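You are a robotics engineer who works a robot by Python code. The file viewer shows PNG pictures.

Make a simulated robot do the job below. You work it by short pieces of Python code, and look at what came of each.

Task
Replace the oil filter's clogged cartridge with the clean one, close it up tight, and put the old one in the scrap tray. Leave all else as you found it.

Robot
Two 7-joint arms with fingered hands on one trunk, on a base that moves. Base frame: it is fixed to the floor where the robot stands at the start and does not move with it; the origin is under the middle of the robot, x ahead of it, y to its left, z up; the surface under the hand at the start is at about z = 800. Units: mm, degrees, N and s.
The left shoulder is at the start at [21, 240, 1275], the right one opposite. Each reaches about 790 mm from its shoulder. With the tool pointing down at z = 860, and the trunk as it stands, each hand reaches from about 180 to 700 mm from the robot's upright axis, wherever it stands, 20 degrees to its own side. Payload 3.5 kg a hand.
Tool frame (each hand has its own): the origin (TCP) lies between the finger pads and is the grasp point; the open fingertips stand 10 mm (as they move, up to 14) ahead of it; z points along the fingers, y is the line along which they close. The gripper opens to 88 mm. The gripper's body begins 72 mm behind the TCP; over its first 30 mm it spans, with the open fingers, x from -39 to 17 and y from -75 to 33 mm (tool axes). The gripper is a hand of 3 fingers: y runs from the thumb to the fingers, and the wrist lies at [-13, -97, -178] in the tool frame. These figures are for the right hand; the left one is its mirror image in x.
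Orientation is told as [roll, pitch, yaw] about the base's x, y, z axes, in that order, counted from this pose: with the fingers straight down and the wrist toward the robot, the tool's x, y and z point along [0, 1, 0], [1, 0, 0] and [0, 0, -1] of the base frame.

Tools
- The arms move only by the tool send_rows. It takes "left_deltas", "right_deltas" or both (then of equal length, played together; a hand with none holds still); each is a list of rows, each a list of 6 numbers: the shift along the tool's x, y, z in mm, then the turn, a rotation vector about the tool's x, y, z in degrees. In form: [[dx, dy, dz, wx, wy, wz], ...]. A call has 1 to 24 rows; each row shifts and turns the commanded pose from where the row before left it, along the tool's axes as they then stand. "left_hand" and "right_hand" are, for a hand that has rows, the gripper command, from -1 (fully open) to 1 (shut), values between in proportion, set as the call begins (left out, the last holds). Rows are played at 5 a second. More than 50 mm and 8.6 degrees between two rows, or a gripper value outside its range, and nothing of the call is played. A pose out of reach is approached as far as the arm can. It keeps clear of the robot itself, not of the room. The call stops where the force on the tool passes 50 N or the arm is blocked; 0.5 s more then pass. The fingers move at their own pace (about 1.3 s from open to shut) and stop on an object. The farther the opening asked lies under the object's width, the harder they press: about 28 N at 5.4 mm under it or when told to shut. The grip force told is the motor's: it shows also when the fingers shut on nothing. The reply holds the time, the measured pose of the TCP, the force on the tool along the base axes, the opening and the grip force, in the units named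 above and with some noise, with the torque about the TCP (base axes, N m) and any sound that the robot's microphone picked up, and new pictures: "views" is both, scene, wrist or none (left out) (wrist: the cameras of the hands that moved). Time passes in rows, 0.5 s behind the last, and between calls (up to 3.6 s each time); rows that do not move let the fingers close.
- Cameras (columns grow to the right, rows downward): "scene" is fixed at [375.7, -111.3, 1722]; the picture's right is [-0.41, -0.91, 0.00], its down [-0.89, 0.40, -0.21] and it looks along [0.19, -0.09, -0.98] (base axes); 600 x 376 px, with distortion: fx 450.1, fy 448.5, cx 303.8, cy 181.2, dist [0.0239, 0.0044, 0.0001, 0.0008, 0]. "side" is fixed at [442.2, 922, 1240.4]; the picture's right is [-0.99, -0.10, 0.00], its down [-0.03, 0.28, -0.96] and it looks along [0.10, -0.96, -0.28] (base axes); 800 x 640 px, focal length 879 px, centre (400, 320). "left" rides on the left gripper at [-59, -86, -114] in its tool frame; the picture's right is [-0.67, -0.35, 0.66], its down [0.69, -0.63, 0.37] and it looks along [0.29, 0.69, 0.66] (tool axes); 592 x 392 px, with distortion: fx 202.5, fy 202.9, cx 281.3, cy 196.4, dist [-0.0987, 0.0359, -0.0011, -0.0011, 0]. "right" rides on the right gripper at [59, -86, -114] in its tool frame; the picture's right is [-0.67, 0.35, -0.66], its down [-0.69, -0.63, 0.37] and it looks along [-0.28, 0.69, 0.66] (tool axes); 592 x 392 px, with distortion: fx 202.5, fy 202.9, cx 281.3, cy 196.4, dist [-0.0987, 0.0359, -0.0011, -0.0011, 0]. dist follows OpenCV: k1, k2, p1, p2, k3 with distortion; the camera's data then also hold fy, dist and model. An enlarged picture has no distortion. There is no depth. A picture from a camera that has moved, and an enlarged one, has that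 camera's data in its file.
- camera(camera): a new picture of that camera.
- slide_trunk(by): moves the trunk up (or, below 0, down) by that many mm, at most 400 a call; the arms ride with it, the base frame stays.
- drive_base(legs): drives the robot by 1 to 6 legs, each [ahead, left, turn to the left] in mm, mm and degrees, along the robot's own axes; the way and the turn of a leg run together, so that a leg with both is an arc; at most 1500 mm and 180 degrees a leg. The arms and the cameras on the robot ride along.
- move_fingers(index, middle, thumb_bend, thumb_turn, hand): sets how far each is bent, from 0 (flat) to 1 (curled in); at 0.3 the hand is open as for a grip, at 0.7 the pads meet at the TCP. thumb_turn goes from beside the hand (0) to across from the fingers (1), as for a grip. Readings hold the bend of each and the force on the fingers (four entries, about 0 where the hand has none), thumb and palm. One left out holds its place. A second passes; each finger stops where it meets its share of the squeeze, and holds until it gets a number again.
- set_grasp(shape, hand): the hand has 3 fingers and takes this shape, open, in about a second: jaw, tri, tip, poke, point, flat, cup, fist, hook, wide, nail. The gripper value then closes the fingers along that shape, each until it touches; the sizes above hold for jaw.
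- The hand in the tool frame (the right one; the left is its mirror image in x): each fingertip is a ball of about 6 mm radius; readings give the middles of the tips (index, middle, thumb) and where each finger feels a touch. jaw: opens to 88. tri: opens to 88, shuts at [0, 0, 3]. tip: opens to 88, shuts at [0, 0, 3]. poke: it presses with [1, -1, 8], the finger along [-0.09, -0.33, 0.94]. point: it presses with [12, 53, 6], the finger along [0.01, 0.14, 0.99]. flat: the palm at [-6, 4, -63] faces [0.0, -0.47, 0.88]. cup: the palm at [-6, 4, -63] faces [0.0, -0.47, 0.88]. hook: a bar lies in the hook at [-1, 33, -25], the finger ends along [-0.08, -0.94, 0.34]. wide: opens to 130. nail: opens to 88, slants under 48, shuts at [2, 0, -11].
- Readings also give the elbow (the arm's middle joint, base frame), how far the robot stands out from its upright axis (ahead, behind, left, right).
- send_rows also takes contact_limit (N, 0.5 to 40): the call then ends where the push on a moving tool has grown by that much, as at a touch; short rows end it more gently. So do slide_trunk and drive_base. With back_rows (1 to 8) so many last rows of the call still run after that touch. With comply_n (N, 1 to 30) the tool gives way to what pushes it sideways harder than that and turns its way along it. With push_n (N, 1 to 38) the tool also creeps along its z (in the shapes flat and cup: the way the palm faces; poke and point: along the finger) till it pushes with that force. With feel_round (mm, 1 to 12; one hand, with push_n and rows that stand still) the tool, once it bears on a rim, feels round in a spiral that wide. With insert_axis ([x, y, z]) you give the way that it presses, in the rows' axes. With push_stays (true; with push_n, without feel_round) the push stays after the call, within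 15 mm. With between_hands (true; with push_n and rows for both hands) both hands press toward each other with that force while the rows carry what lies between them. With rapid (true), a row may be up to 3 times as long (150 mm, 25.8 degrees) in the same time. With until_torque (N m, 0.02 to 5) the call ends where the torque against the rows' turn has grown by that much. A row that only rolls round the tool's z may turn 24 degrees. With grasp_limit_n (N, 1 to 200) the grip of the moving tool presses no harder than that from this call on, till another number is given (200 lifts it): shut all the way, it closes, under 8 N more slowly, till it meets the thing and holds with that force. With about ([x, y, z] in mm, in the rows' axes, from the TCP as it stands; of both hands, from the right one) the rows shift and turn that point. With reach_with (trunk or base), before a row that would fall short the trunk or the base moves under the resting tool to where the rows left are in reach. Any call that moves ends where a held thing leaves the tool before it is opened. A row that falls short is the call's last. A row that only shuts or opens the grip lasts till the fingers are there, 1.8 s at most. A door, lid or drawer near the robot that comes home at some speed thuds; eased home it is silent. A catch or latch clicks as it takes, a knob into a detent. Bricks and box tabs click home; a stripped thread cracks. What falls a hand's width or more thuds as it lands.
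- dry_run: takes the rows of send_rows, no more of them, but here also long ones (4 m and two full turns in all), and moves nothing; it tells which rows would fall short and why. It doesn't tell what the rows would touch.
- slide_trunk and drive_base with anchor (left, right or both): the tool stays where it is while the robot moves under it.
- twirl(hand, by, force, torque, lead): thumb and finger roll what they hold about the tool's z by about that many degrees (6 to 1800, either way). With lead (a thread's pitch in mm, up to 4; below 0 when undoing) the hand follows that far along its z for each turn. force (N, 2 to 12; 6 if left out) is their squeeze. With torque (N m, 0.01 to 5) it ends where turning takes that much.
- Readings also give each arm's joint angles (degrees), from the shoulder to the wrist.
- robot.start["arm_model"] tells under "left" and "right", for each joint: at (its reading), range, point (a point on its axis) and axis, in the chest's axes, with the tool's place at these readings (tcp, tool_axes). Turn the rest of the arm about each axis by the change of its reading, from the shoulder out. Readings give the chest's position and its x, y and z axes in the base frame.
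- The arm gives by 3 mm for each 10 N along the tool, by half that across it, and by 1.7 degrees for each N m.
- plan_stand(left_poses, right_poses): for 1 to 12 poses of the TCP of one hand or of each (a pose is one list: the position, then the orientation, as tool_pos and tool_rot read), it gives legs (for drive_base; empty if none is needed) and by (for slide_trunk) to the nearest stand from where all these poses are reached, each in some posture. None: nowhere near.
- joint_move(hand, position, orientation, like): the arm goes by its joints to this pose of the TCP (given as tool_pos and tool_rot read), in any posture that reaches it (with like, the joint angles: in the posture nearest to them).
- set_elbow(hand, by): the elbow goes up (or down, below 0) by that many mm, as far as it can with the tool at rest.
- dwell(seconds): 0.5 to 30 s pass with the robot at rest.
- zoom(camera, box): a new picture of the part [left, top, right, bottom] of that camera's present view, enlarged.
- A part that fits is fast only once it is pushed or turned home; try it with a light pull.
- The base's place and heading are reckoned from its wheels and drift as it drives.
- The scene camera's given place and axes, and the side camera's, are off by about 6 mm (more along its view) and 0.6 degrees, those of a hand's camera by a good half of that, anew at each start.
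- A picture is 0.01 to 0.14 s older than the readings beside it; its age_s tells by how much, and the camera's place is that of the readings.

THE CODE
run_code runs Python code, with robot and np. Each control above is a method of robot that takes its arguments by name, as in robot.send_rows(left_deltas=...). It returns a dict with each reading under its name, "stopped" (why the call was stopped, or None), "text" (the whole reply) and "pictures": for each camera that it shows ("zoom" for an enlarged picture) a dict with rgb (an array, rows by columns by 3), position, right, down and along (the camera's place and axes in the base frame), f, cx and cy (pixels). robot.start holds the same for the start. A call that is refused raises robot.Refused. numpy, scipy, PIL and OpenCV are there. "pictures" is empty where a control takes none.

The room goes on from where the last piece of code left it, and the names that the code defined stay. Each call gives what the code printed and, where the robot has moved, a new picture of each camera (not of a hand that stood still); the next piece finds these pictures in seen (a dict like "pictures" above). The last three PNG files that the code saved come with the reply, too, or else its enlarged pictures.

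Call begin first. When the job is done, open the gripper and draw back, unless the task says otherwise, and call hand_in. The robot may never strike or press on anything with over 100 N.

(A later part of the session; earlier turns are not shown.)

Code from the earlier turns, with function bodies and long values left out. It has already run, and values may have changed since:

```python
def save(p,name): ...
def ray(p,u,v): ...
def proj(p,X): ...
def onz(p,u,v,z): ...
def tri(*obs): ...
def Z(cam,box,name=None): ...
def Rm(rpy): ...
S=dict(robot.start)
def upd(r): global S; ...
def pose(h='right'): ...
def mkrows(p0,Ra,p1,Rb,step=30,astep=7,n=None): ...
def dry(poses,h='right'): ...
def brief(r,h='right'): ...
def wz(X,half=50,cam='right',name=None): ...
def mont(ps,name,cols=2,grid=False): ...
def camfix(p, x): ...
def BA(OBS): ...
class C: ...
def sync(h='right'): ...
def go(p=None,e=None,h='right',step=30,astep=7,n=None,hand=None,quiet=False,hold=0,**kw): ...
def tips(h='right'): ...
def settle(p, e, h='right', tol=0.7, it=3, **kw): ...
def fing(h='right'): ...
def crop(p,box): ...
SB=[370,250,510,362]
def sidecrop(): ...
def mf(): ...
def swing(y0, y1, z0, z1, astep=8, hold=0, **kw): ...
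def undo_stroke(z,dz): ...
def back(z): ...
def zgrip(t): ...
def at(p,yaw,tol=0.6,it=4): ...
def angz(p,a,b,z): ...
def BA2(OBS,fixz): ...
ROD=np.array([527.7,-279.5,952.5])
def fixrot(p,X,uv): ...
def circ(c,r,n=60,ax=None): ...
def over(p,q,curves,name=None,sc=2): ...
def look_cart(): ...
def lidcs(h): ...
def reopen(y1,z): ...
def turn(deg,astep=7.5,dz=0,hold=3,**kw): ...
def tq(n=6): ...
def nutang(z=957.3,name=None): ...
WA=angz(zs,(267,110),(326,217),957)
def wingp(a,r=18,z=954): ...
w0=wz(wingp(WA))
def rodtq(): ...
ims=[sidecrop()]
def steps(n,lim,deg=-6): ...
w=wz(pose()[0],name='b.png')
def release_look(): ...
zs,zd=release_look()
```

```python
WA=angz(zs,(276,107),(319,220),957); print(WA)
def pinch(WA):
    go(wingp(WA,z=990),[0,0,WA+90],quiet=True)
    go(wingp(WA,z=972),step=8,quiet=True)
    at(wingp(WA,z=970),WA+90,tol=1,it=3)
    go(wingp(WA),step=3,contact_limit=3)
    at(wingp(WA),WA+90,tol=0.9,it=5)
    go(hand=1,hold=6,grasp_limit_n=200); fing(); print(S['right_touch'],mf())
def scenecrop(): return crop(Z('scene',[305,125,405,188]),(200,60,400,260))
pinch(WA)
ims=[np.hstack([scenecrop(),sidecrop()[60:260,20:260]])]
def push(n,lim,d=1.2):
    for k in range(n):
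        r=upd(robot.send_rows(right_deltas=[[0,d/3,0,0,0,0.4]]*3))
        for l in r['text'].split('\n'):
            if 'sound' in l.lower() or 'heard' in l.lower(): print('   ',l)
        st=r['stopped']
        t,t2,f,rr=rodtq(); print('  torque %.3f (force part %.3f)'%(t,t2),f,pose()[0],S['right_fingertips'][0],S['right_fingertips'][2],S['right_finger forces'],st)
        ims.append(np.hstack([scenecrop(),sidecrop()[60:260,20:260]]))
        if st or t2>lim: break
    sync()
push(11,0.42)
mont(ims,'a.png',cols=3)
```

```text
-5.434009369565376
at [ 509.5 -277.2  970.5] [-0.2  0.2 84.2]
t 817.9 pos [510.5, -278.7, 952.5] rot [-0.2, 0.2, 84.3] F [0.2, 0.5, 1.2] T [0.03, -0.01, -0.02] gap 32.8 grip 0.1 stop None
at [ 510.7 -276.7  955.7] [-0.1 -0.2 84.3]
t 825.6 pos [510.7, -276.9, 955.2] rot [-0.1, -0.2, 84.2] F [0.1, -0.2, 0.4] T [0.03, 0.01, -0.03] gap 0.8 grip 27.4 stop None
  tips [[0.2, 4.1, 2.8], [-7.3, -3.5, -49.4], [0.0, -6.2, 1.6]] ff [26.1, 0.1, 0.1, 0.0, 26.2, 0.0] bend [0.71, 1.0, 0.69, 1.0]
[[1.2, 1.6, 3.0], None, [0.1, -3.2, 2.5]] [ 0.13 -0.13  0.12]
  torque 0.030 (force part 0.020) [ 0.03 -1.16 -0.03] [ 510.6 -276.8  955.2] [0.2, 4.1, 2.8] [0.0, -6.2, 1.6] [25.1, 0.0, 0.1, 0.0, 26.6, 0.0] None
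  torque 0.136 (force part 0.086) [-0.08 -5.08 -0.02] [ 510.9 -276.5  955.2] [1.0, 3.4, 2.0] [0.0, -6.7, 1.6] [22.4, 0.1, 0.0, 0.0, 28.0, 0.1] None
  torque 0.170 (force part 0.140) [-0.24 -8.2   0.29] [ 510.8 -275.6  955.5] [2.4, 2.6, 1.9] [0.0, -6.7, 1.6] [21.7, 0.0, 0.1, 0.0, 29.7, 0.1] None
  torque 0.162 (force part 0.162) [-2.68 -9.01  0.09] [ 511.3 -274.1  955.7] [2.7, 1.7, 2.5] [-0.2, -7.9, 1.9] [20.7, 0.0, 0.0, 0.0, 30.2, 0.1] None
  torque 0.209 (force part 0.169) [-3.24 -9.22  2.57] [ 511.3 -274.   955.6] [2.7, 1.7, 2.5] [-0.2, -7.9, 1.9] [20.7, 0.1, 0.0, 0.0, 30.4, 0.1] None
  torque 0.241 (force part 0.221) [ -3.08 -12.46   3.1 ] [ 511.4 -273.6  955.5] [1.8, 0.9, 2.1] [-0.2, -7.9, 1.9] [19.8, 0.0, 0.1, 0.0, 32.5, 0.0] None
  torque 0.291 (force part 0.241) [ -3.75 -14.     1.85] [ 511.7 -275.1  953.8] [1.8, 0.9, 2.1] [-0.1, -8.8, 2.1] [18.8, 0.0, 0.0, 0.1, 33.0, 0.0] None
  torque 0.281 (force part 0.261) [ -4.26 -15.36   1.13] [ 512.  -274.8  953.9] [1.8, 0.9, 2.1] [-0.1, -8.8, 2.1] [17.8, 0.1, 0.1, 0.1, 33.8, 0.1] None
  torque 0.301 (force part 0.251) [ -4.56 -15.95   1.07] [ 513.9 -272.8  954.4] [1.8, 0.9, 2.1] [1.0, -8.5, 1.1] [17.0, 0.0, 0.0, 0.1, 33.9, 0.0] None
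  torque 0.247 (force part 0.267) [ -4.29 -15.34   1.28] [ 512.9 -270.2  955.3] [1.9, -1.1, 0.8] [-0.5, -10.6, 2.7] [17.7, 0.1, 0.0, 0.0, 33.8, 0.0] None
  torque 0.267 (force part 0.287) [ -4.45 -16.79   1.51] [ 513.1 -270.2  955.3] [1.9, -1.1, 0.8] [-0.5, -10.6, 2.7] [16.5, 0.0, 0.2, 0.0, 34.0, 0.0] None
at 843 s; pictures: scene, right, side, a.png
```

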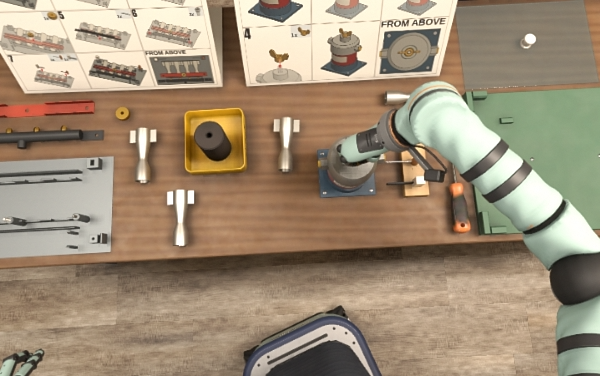

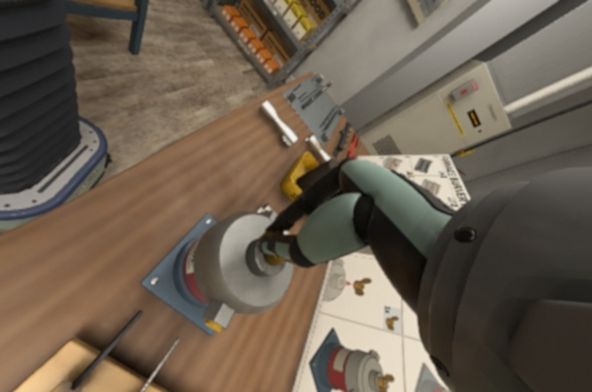

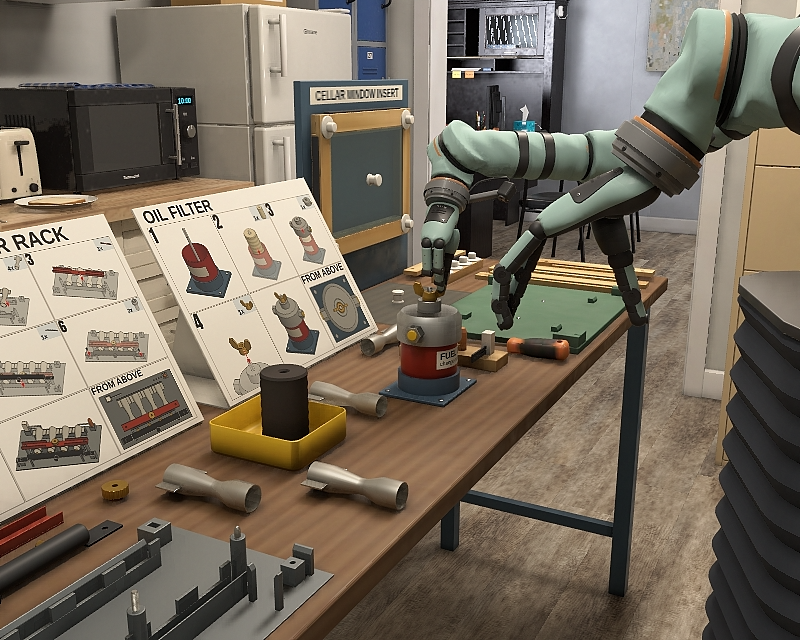

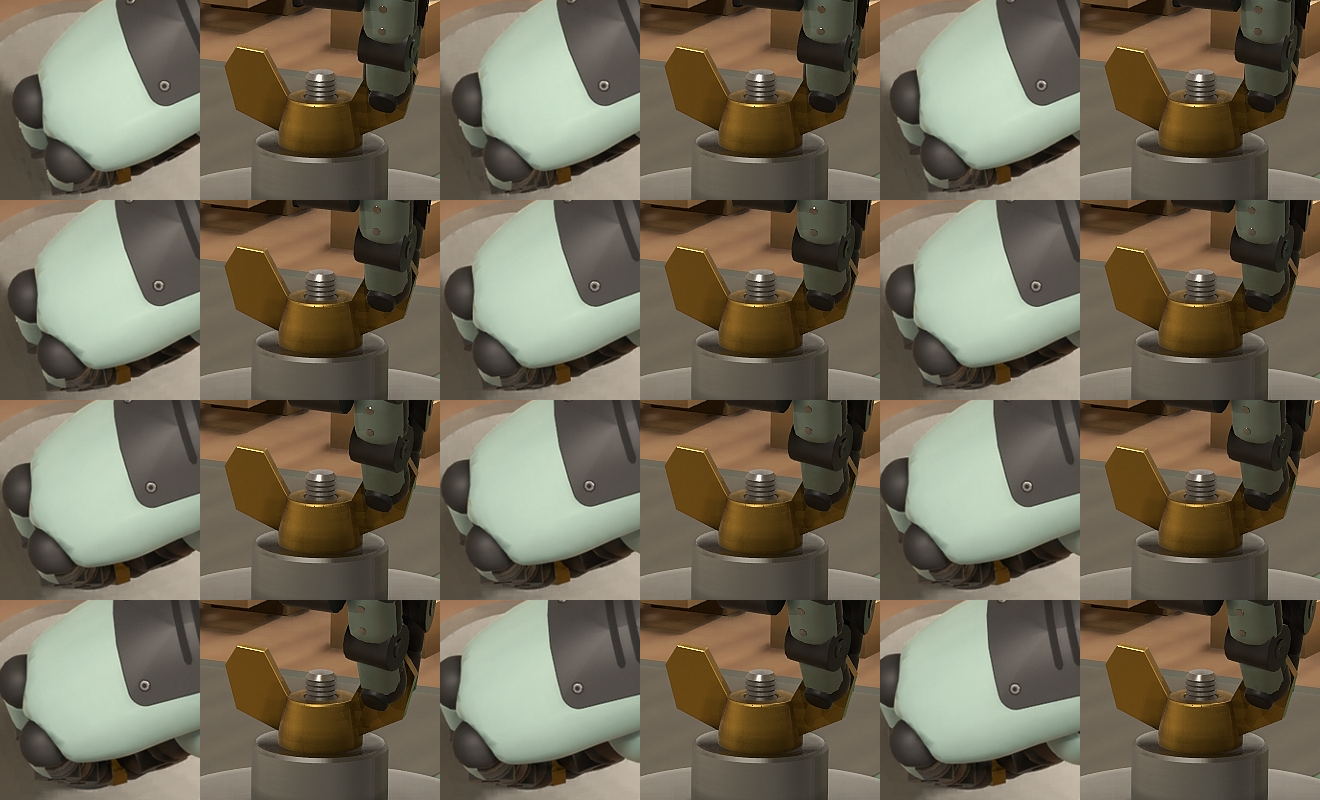

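```python
print(S['right_bend'])
ims=[]
r=upd(robot.move_fingers(index=0.55,hand='right')); brief(r); fing()
t,t2,f,rr=rodtq(); print(t,t2,f,rr,S['right_touch'])
ims.append(np.hstack([scenecrop(),sidecrop()[60:260,20:260]]))
if t2<0.45: push(6,0.47,d=1.0)
print(S['right_touch'])
mont(ims,'a.png',cols=3); w=wz(pose()[0],name='b.png')
```

```text
[0.73, 1.0, 0.67, 1.0]
t 844.1 pos [513.0, -265.6, 955.3] rot [-0.1, 0.2, 71.4] F [-1.4, -4.9, 2.6] T [-0.03, 0.02, -0.04] gap 21.8 grip 2.8 stop None
  tips [[-0.6, 18.7, 4.2], [-7.3, -3.5, -49.4], [-2.4, -18.7, 3.7]] ff [0.0, 0.0, 0.0, 0.0, 4.9, 0.1] bend [0.57, 1.0, 0.67, 1.0]
0.06960400000000033 0.08960400000000032 [-1.4  -4.73  2.6 ] 20.372530525195 [None, None, [-1.1, -13.0, 3.6]]
  torque 0.126 (force part 0.096) [-1.72 -5.42  2.08] [ 514.7 -264.4  956.2] [-0.6, 18.7, 4.2] [-2.4, -18.7, 3.7] [0.1, 0.0, 0.0, 0.0, 5.8, 0.0] None
  torque 0.094 (force part 0.104) [-1.59 -5.99  2.51] [ 514.  -265.8  956. ] [-0.6, 18.7, 4.2] [-2.0, -18.9, 3.5] [0.0, 0.0, 0.0, 0.0, 6.4, 0.0] None
  torque 0.115 (force part 0.105) [-1.17 -6.26  3.17] [ 513.7 -264.7  954.9] [-0.6, 18.7, 4.2] [-2.7, -19.2, 4.6] [0.0, 0.0, 0.1, 0.0, 6.3, 0.0] None
  torque 0.143 (force part 0.123) [-1.97 -7.3   2.21] [ 515.7 -261.5  956.1] [-0.6, 18.7, 4.2] [-3.0, -20.4, 3.7] [0.0, 0.1, 0.0, 0.1, 7.5, 0.0] None
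  torque 0.129 (force part 0.129) [-2.01 -7.29  1.57] [ 514.8 -262.3  956.2] [-0.6, 18.7, 4.2] [-2.1, -20.9, 3.4] [0.1, 0.0, 0.0, 0.0, 7.6, 0.1] None
  torque 0.146 (force part 0.126) [-1.02 -7.88  1.84] [ 514.1 -260.8  955.4] [-0.6, 18.7, 4.2] [-3.5, -20.9, 3.7] [0.0, 0.1, 0.0, 0.0, 8.2, 0.0] None
[None, None, [-2.4, -17.0, 3.4]]
at 854 s; pictures: scene, right, side, a.png, b.png
```

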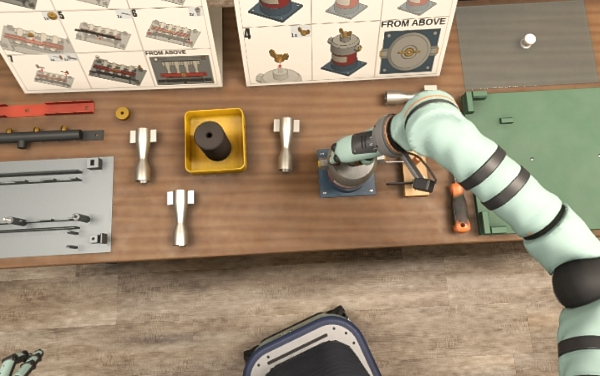

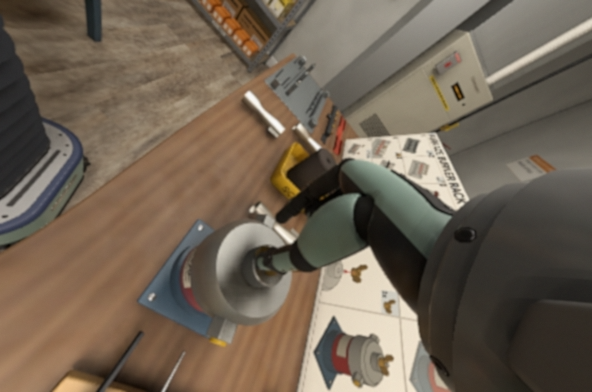

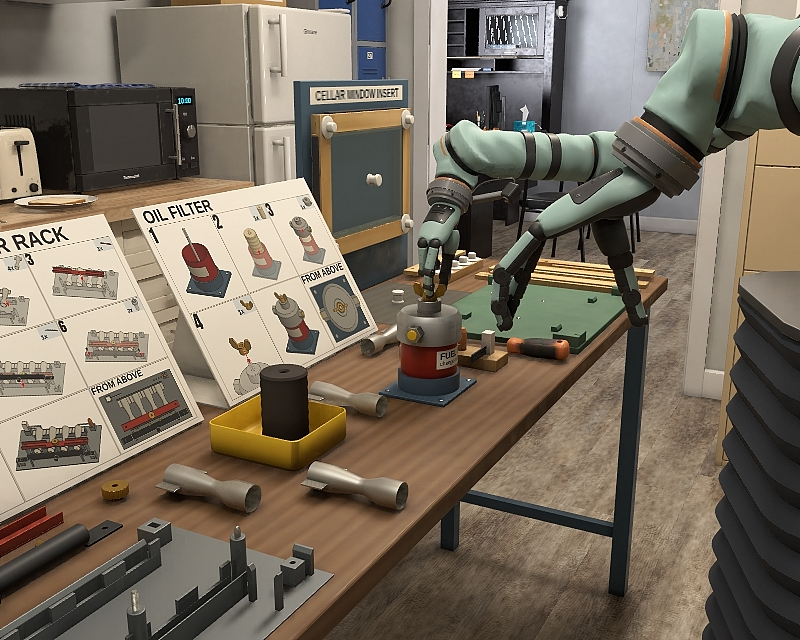

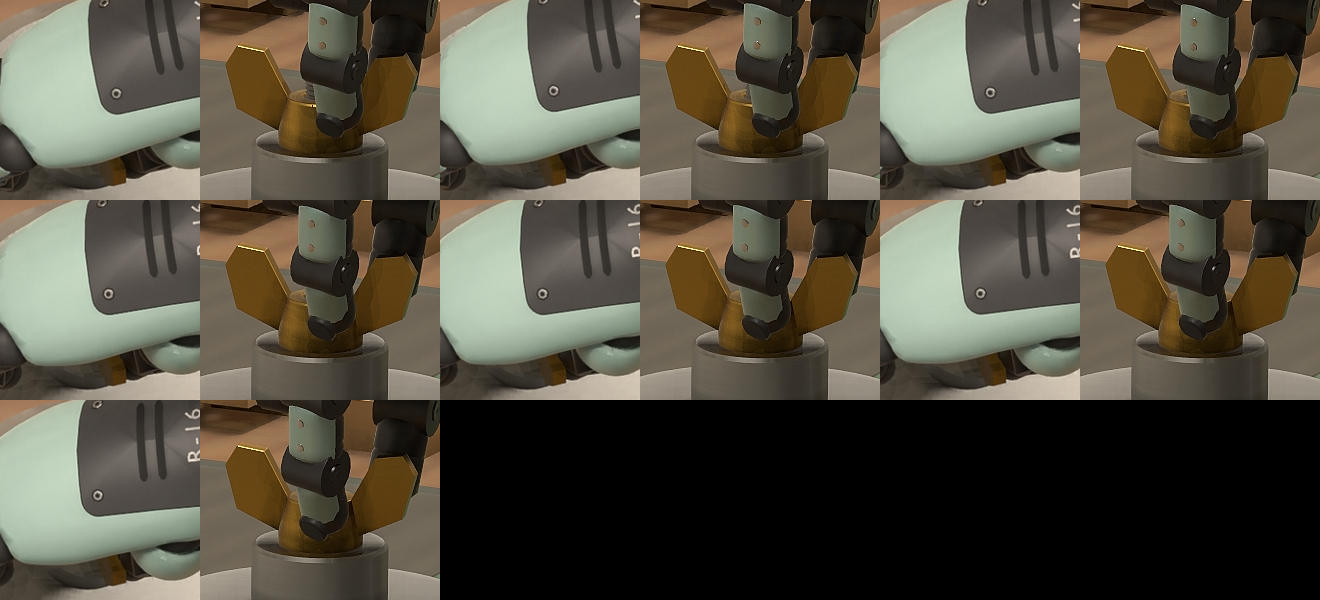

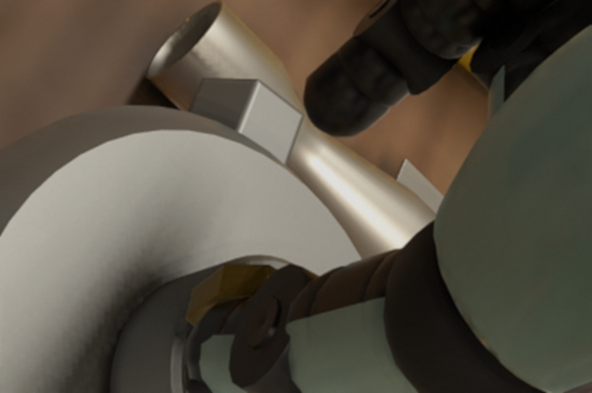

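```python
upd(robot.send_rows(right_deltas=[[0,-3,0,0,0,0]]*5)); sync(); brief(S); fing()
zs,zd=release_look()
```

```text
t 854.9 pos [509.1, -270.2, 955.4] rot [0.1, -0.3, 64.3] F [0.3, -1.5, 0.1] T [-0.01, 0.0, 0.0] gap 16.6 grip 0.7 stop None
  tips [[-0.6, 18.7, 4.2], [-7.3, -3.5, -49.4], [-1.6, -12.6, 3.4]] ff [0.0, 0.0, 0.1, 0.0, 1.3, 0.0] bend [0.57, 1.0, 0.67, 1.0]
at 859 s; pictures: scene, right, side, a.png, b.png
```

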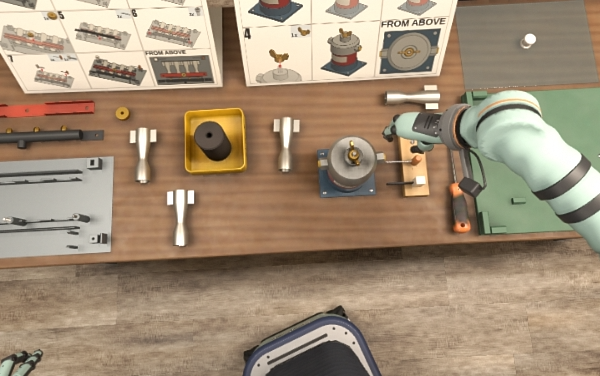

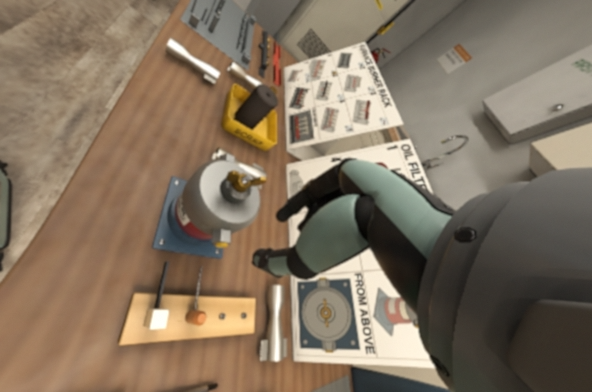

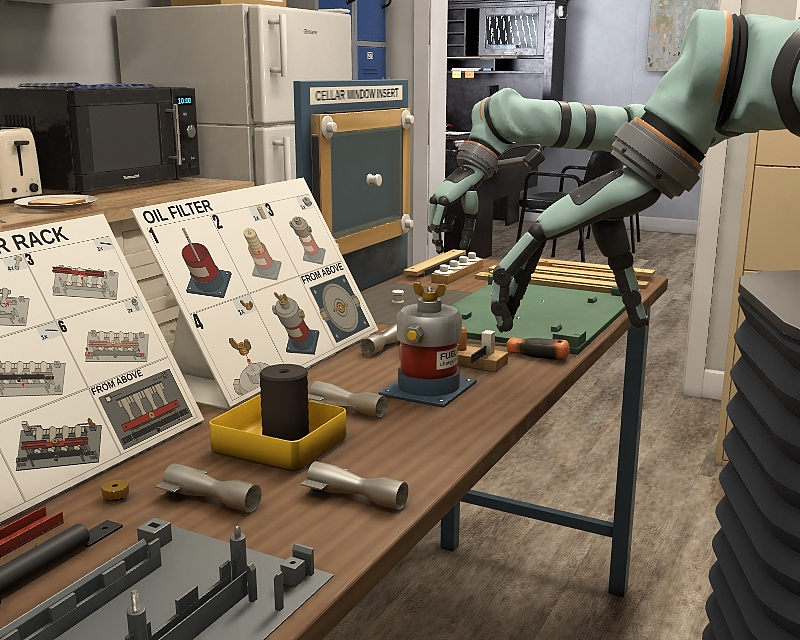

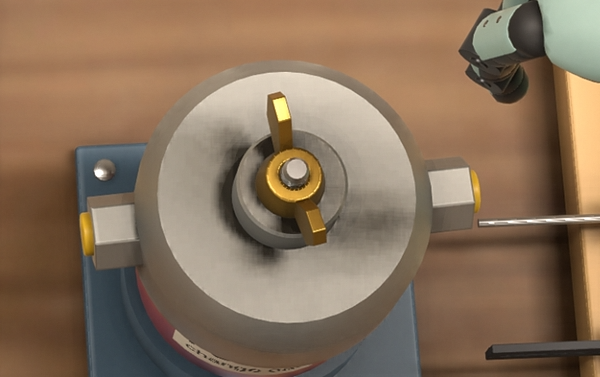

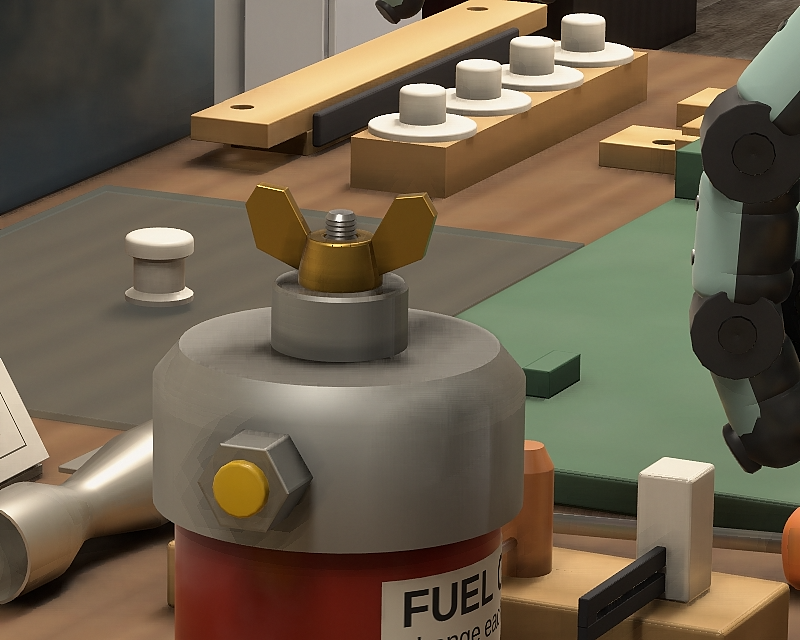

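```python
WA=angz(zs,(280,106),(315,222),957); print(WA)
def wingp(a,r=19,z=954): return np.r_[ROD[:2]-r*np.array([np.cos(np.radians(a)),np.sin(np.radians(a))]),z]
upd(robot.set_grasp(shape='tip',hand='right')); sync(); go(hand=0.3,hold=3,quiet=True)
pinch(WA)
ims=[sidecrop()[60:260,20:260]]
def push2(n,lim,d=2.4,tw=3):
    for k in range(n):
        p,e=pose(); R=Rm(e); rad=(p[:2]-ROD[:2]); 
        a=np.radians(WA-2*k*0); tang=np.array([-np.sin(a),np.cos(a),0])
        dv=R.T@(tang*d)
        r=upd(robot.send_rows(right_deltas=[[float(dv[0]/3),float(dv[1]/3),0,0,0,tw/3]]*3))
        for l in r['text'].split('\n'):
            if 'sound' in l.lower() or 'heard' in l.lower(): print('   ',l)
        st=r['stopped']
        t,t2,f,rr=rodtq(); print('  torque %.3f (force part %.3f)'%(t,t2),f,pose()[0],S['right_fingertips'][0],S['right_fingertips'][2],S['right_finger forces'],st)
        ims.append(sidecrop()[60:260,20:260])
        if st or t>lim or abs(S['right_fingertips'][2][0])>5: break
    sync()
push2(11,0.5)
mont(ims,'a.png',cols=4); w=wz(pose()[0],name='b.png')
```

```text
-9.415433893414143
at [ 509.8 -275.3  970. ] [ 0.3 -0.3 80.3]
t 869.2 pos [507.9, -273.7, 954.7] rot [0.3, -0.3, 80.3] F [0.7, 0.5, 0.6] T [0.02, 0.02, -0.03] gap 30.9 grip 0.0 stop None
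at [ 509.  -277.   955.6] [ 0.2  0.3 80.3]
t 876.2 pos [510.2, -276.8, 955.7] rot [0.2, 0.2, 80.3] F [0.5, 0.3, 0.8] T [0.07, 0.01, -0.01] gap 0.0 grip 27.8 stop None
  tips [[1.1, 5.2, 2.8], [-7.2, -2.1, -46.6], [1.4, -4.1, 2.1]] ff [26.2, 0.0, 0.1, 0.0, 25.9, 0.1] bend [0.7, 0.99, 0.7, 1.0]
[[0.9, 2.2, 3.3], None, [1.4, -1.1, 2.2]] [ 0.21  0.23 -0.14]
  torque 0.057 (force part 0.047) [-1.32 -2.34  0.47] [ 509.8 -276.   955.6] [1.7, 4.4, 3.0] [-0.1, -4.5, 2.3] [24.3, 0.0, 0.0, 0.0, 27.1, 0.1] None
  torque 0.148 (force part 0.108) [-1.08 -5.32 -0.15] [ 508.2 -275.9  955. ] [1.7, 4.4, 3.0] [0.9, -5.8, 2.0] [23.2, 0.1, 0.1, 0.0, 29.1, 0.0] None
  torque 0.171 (force part 0.181) [-0.24 -9.7  -0.6 ] [ 509.1 -275.3  955.8] [1.1, 2.8, 2.3] [-1.5, -6.3, 2.2] [20.8, 0.0, 0.0, 0.1, 30.5, 0.0] None
  torque 0.277 (force part 0.247) [  1.06 -14.12   0.66] [ 509.8 -273.9  954. ] [2.5, 1.6, 1.9] [-0.8, -7.5, 2.6] [18.2, 0.0, 0.1, 0.1, 32.0, 0.0] None
  torque 0.288 (force part 0.258) [ -0.21 -15.23  -0.11] [ 510.9 -271.6  954.4] [2.1, 0.5, 1.6] [-0.1, -7.8, 2.4] [17.1, 0.1, 0.0, 0.0, 32.1, 0.0] None
  torque 0.291 (force part 0.311) [ -0.9  -17.37   0.01] [ 510.3 -269.3  955.3] [2.6, 0.3, 1.3] [-2.3, -8.8, 2.1] [17.0, 0.0, 0.0, 0.1, 32.9, 0.1] None
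  torque 0.304 (force part 0.344) [ -2.58 -17.89   1.3 ] [ 510.2 -267.5  953.7] [1.7, -1.8, 0.9] [-2.7, -11.3, 2.1] [15.2, 0.1, 0.1, 0.0, 33.1, 0.1] None
  torque 0.302 (force part 0.362) [ -2.57 -19.13   1.98] [ 510.5 -266.8  955.3] [2.5, -2.5, 0.2] [-3.3, -11.4, 3.1] [14.8, 0.0, 0.0, 0.0, 33.1, 0.0] None
  torque 0.325 (force part 0.445) [ -8.08 -18.3    1.79] [ 510.5 -263.4  954.9] [3.6, -6.6, -2.2] [-6.9, -12.0, 3.2] [13.7, 0.1, 0.1, 0.0, 33.3, 0.0] None
at 891 s; pictures: scene, right, side, a.png, b.png
```

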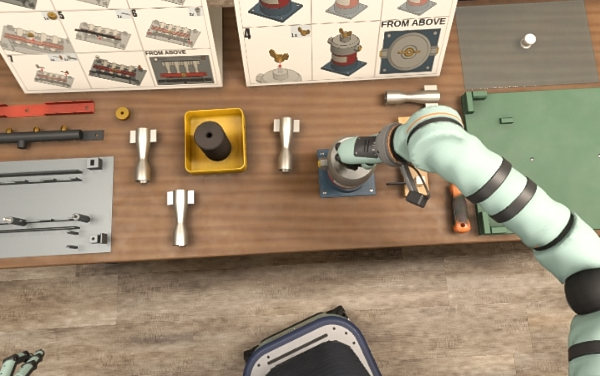

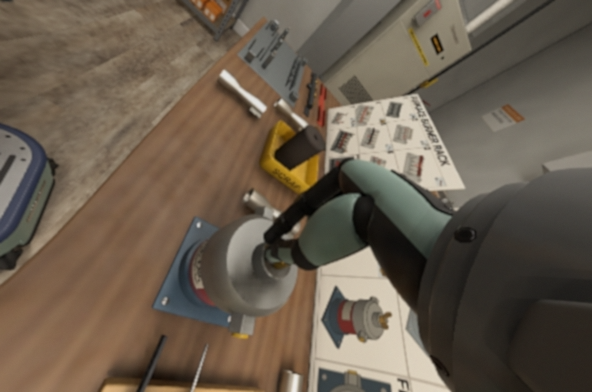

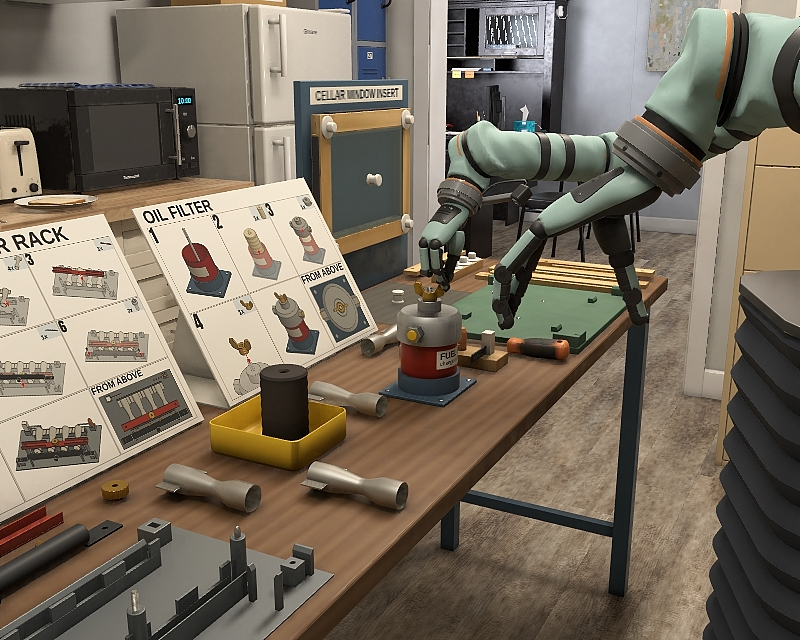

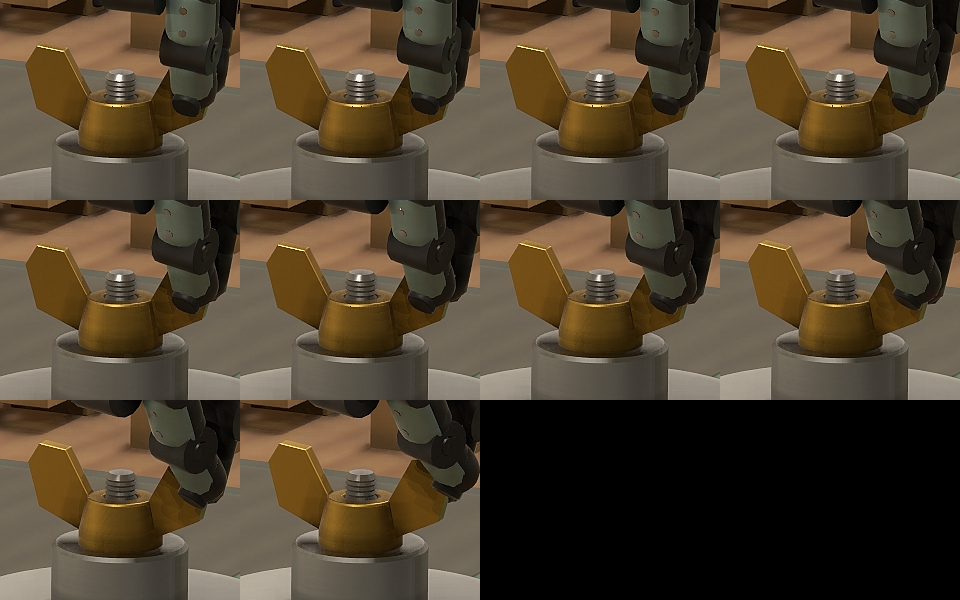

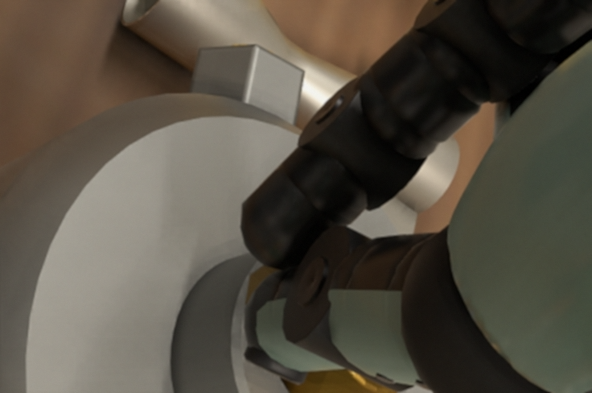

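```python
print([k for k in S.keys() if not k.startswith(('left_',))])
a=np.radians(WA); dv=Rm(pose()[1]).T@(-np.array([-np.sin(a),np.cos(a),0])*12)
upd(robot.send_rows(right_deltas=[[float(dv[0]/4),float(dv[1]/4),0,0,0,-2]]*4)); sync(); brief(S); fing()
zs,zd=release_look()
```

```text
['stopped', 'text', 'time_s', 'right_tool_pos', 'right_tool_rot', 'right_ft_force', 'right_wrist_torque', 'right_finger_gap', 'right_grip_force', 'right_shape', 'right_bend', 'right_finger forces', 'right_fingertips', 'right_joint angles', 'right_elbow', 'trunk travel left (down, up)', 'robot x, y, heading', 'stands out', 'chest position', 'chest axes', 'pictures', 'arm_model', "right joints allow a turn about the tool's z of", 'right_mean force', 'right_touch', 'stopped in row 9 (right hand)', 'stopped in row 11 (right hand)', 'left hand out of reach, approached as far as the arm can', "left joints allow a turn about the tool's z of", 'stopped in row 13 (right hand)', 'stopped in row 20 (right hand)', 'stopped in row 7 (right hand)', 'stopped in row 3 (right hand)', 'stopped in row 4 (right hand)', 'stopped in row 6 (right hand)']
t 892.1 pos [508.8, -264.4, 956.5] rot [0.3, 0.5, 61.4] F [-9.1, 0.9, -0.3] T [0.04, 0.05, -0.18] gap 0.3 grip 28.0 stop None
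  tips [[3.1, -5.1, -1.5], [-7.2, -2.1, -48.5], [-5.8, -10.6, 2.9]] ff [27.3, 0.0, 0.0, 0.0, 26.9, 0.0] bend [0.74, 1.0, 0.67, 1.0]
at 898 s; pictures: scene, right, side, a.png, b.png
```

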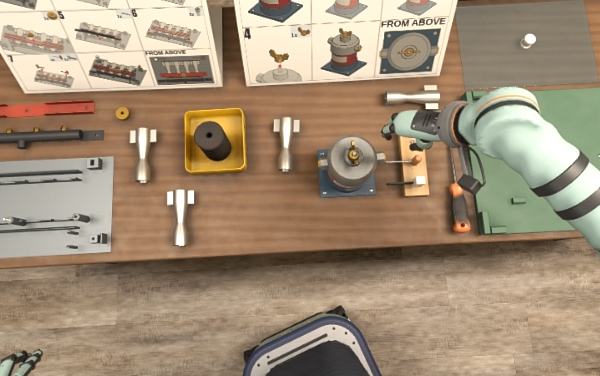

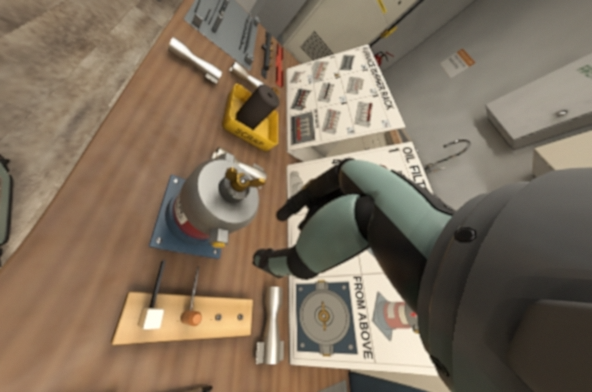

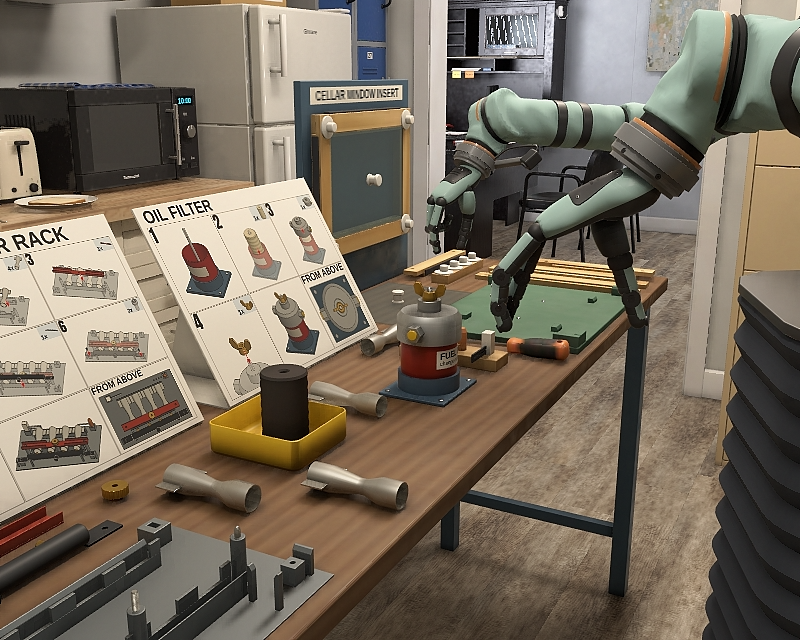

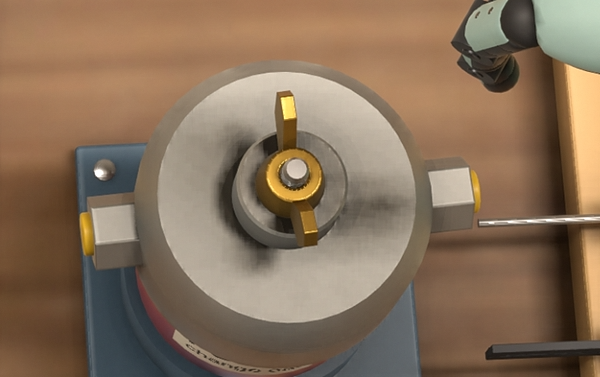

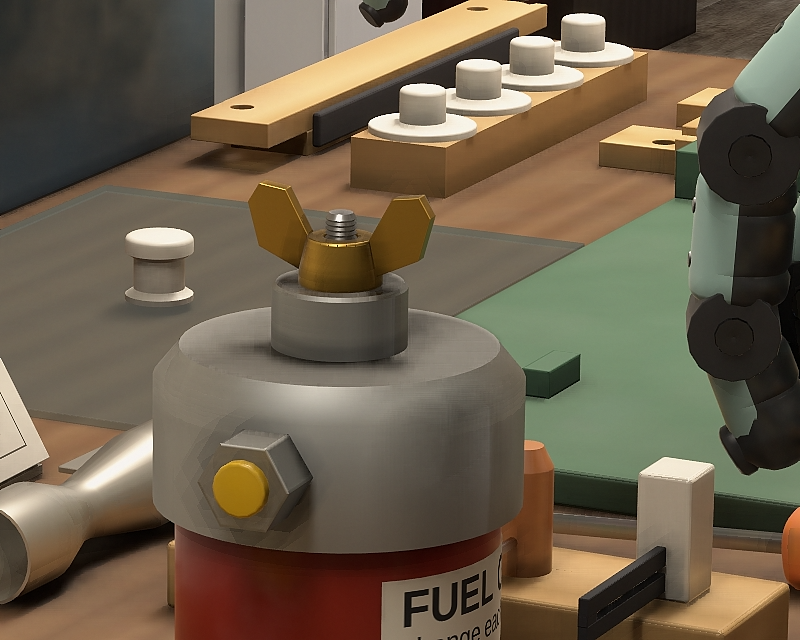

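```python
WA=angz(zs,(288,105),(307,223),957); print(WA)
KEYS=set(S.keys())
def newkeys():
    global KEYS
    for k in S.keys():
        if k not in KEYS: print('NEW:',k,S[k]); 
    KEYS=set(S.keys())
def tang(a): a=np.radians(a); return np.array([-np.sin(a),np.cos(a),0])
def thumb_at(WA,ahead=6,z=953):
    off=tang(WA)*ahead
    go(wingp(WA,z=990)+off,[0,0,WA+87],quiet=True)
    go(wingp(WA,z=972)+off,step=8,quiet=True)
    at(wingp(WA,z=970)+off,WA+87,tol=1.2,it=2)
    go(wingp(WA,z=z)+off,step=3,contact_limit=3)
    at(wingp(WA,z=z)+off,WA+87,tol=0.9,it=6)
thumb_at(WA); fing()
ims=[sidecrop()[60:260,20:260]]
def report():
    t,t2,f,rr=rodtq(); newkeys()
    tp=tips()[2]; d=(tp[:2]-ROD[:2])
    print('  torque %.3f (by thumb lever %.3f)'%(t,(d[0]*f[1]-d[1]*f[0])/1000),f,pose()[0],'thumb',S['right_fingertips'][2],tp,'r %.1f'%np.linalg.norm(d),S['right_finger forces'],S['right_bend'])
    ims.append(sidecrop()[60:260,20:260]); return t
for b in [0.68,0.74,0.8]:
    r=upd(robot.move_fingers(thumb_bend=b,hand='right')); 
    if report()>0.45: break
mont(ims,'a.png',cols=4); w=wz(pose()[0],name='b.png')
```

```text
-16.884065585591916
at [ 512.1 -267.9  970.5] [ 0.   0.1 69.8]
t 904.3 pos [512.4, -268.1, 953.4] rot [0.0, 0.0, 69.8] F [0.5, 0.2, -0.2] T [0.02, 0.0, -0.01] gap 29.3 grip 0.1 stop None
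at [ 511.5 -267.6  953.1] [ 0.1  0.1 69.8]
  tips [[0.0, 22.3, 4.3], [-6.7, -3.1, -40.1], [0.7, -22.1, 2.5]] ff [0.0, 0.0, 0.0, 0.0, 0.0, 0.0] bend [0.55, 0.93, 0.56, 1.0]
  torque 0.105 (by thumb lever 0.114) [-4.45 -5.75 -0.53] [ 509.8 -272.4  953.9] thumb [-0.5, -7.7, 3.3] [ 507.6  -279.78  950.57] r 20.1 [0.0, 0.0, 0.1, 0.0, 8.4, 0.0] [0.55, 0.93, 0.7, 1.0]
  torque 0.353 (by thumb lever 0.355) [ -9.28 -16.98  -0.74] [ 509.1 -277.6  951.7] thumb [1.3, -1.2, 0.9] [ 507.46 -278.28  950.8 ] r 20.3 [0.0, 0.0, 0.0, 0.0, 19.6, 0.1] [0.55, 0.93, 0.73, 1.0]
  torque 0.366 (by thumb lever 0.391) [ -5.85 -18.55  -3.34] [ 509.1 -277.6  950.6] thumb [1.8, 0.5, -0.2] [ 507.58 -276.51  950.8 ] r 20.3 [0.0, 0.1, 0.0, 0.1, 19.3, 0.1] [0.55, 0.93, 0.72, 1.0]
at 913 s; pictures: scene, right, left, side, a.png, b.png
```

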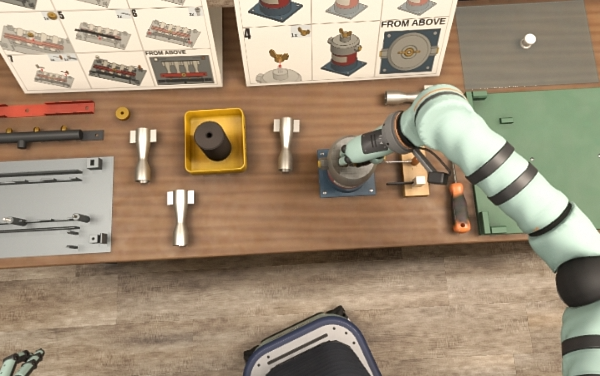

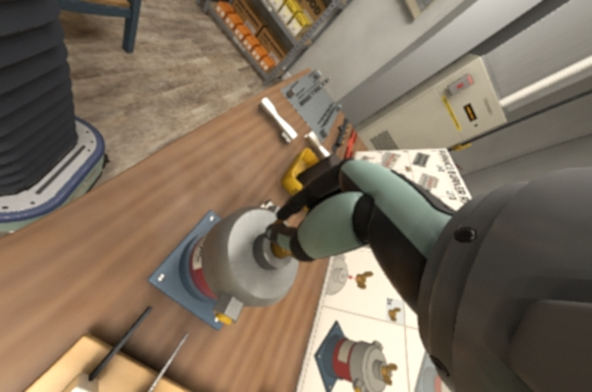

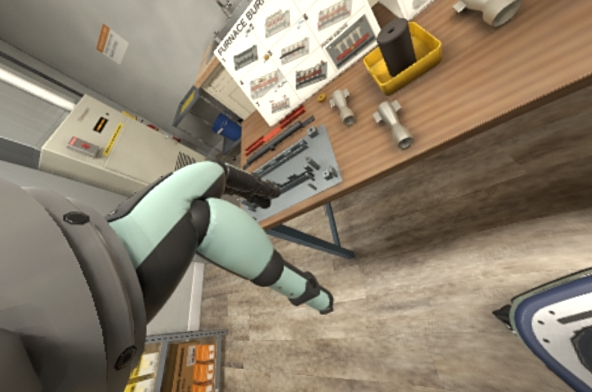

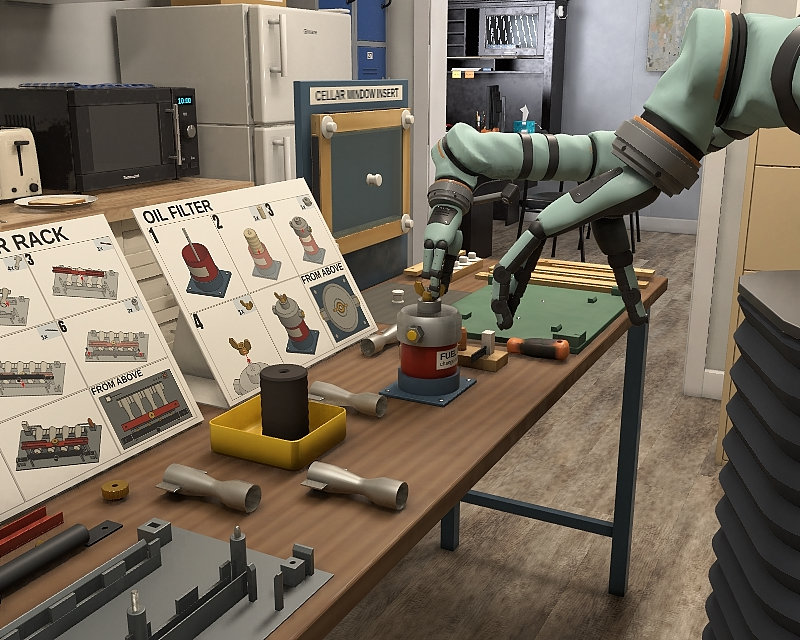

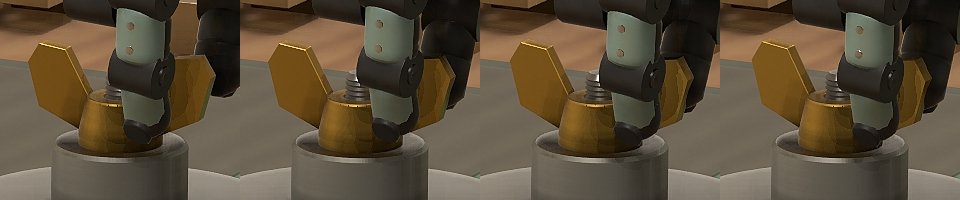

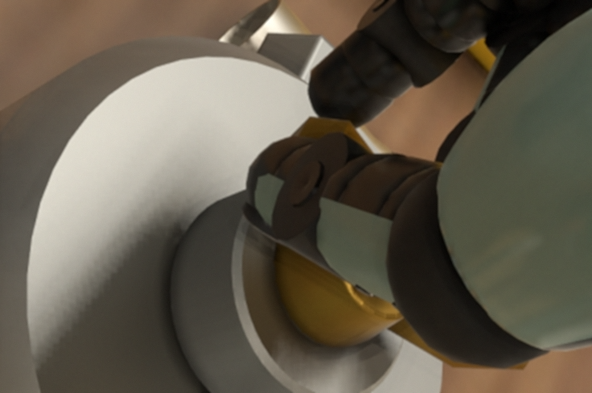

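```python
ims=[]
for k in range(8):
    r=upd(robot.send_rows(right_deltas=[[0,2/3,0,0,0,0.6]]*3)); st=r['stopped']
    t=report()
    rr=np.linalg.norm(tips()[2][:2]-ROD[:2])
    if st or t>0.55 or rr>22.5: print(st); break
sync()
mont(ims,'a.png',cols=4); w=wz(pose()[0],name='b.png')
```

```text
torque 0.434 (by thumb lever 0.427) [ -6.96 -20.19  -2.06] [ 509.7 -275.1  950.7] thumb [1.5, -0.6, 0.2] [ 508.08 -275.1   950.51] r 20.1 [0.0, 0.1, 0.1, 0.0, 21.1, 0.0] [0.55, 0.93, 0.71, 1.0]
  torque 0.479 (by thumb lever 0.463) [ -7.73 -20.77  -1.33] [ 509.1 -274.   951. ] thumb [1.5, -0.6, 0.2] [ 507.49 -273.94  950.8 ] r 21.0 [0.0, 0.0, 0.0, 0.0, 21.6, 0.0] [0.55, 0.93, 0.71, 1.0]
  torque 0.486 (by thumb lever 0.531) [ -8.45 -22.15  -0.91] [ 509.8 -271.3  952.4] thumb [2.6, -2.1, 0.8] [ 506.55 -272.09  951.6 ] r 22.4 [0.1, 0.1, 0.0, 0.0, 23.0, 0.0] [0.55, 0.93, 0.71, 1.0]
  torque 0.470 (by thumb lever 0.504) [ -9.76 -21.77  -1.32] [ 511.  -271.7  951.5] thumb [2.6, -2.1, 0.8] [ 507.73 -272.37  950.71] r 21.2 [0.0, 0.0, 0.1, 0.0, 23.5, 0.0] [0.55, 0.93, 0.71, 1.0]
  torque 0.479 (by thumb lever 0.527) [-10.92 -22.34   0.48] [ 512.  -269.6  952.5] thumb [2.6, -2.9, 1.6] [ 508.33 -270.89  950.9 ] r 21.2 [0.0, 0.0, 0.0, 0.0, 24.5, 0.0] [0.55, 0.93, 0.71, 1.0]
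  torque 0.525 (by thumb lever 0.552) [-11.88 -23.08   0.64] [ 512.4 -266.7  952.3] thumb [1.5, -4.8, 0.9] [ 508.64 -270.05  951.44] r 21.3 [0.0, 0.1, 0.0, 0.1, 25.0, 0.0] [0.55, 0.93, 0.7, 1.0]
  torque 0.533 (by thumb lever 0.574) [-12.48 -23.02   0.31] [ 512.7 -266.1  953.4] thumb [2.0, -5.1, 1.5] [ 508.26 -269.32  951.92] r 21.9 [0.0, 0.0, 0.0, 0.1, 25.2, 0.0] [0.55, 0.93, 0.7, 1.0]
  torque 0.563 (by thumb lever 0.589) [-14.59 -23.11   1.49] [ 514.4 -264.7  952.5] thumb [2.1, -6.9, 1.5] [ 508.74 -269.18  951.02] r 21.6 [0.1, 0.1, 0.1, 0.0, 26.5, 0.0] [0.55, 0.93, 0.7, 1.0]
None
at 925 s; pictures: scene, right, side, a.png, b.png
```

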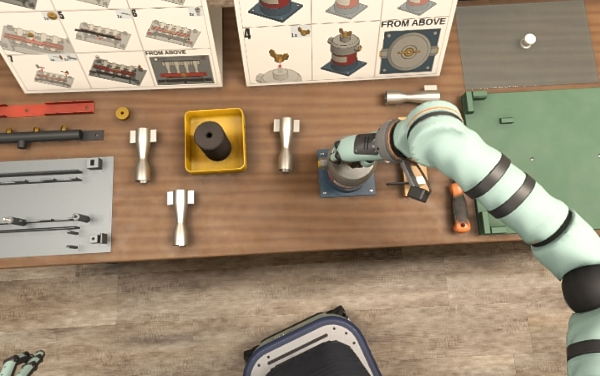

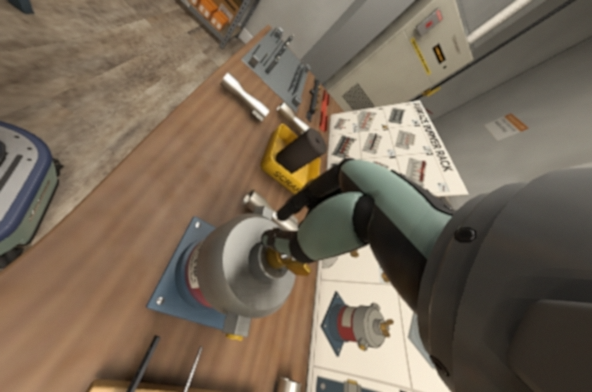

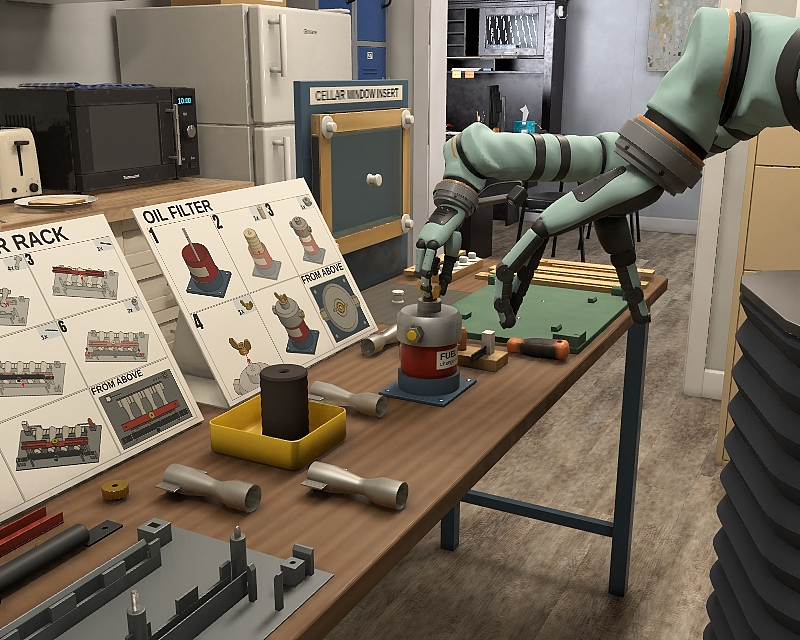

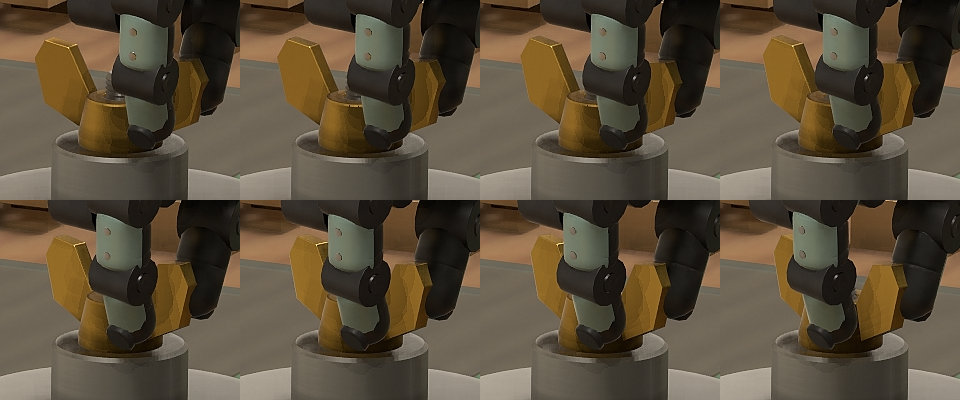

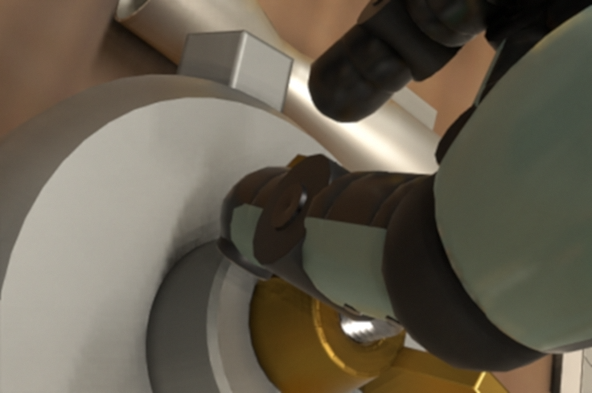

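```python
upd(robot.send_rows(right_deltas=[[0,-3,0,0,0,0]]*3)); brief(S); fing()
r=upd(robot.move_fingers(thumb_bend=0.55,hand='right')); brief(r); fing(); newkeys()
zs,zd=release_look()
```

```text
t 925.8 pos [511.7, -267.8, 952.0] rot [0.2, 0.0, 55.3] F [-9.6, -16.8, -1.0] T [-0.03, 0.03, -0.02] gap 8.6 grip 9.6 stop None
  tips [[0.0, 22.3, 4.3], [-6.7, -3.1, -40.1], [1.0, -2.1, 1.5]] ff [0.0, 0.0, 0.0, 0.1, 19.1, 0.1] bend [0.55, 0.93, 0.72, 1.0]
t 926.8 pos [512.8, -261.4, 953.5] rot [0.4, -0.5, 55.4] F [-0.1, 0.4, -0.5] T [-0.02, 0.02, -0.02] gap 31.6 grip 0.1 stop None
  tips [[0.0, 22.3, 4.3], [-6.7, -3.1, -40.1], [0.1, -24.2, 2.1]] ff [0.0, 0.1, 0.0, 0.0, 0.1, 0.1] bend [0.55, 0.93, 0.51, 1.0]
at 930 s; pictures: scene, right, left, side, a.png, b.png
```

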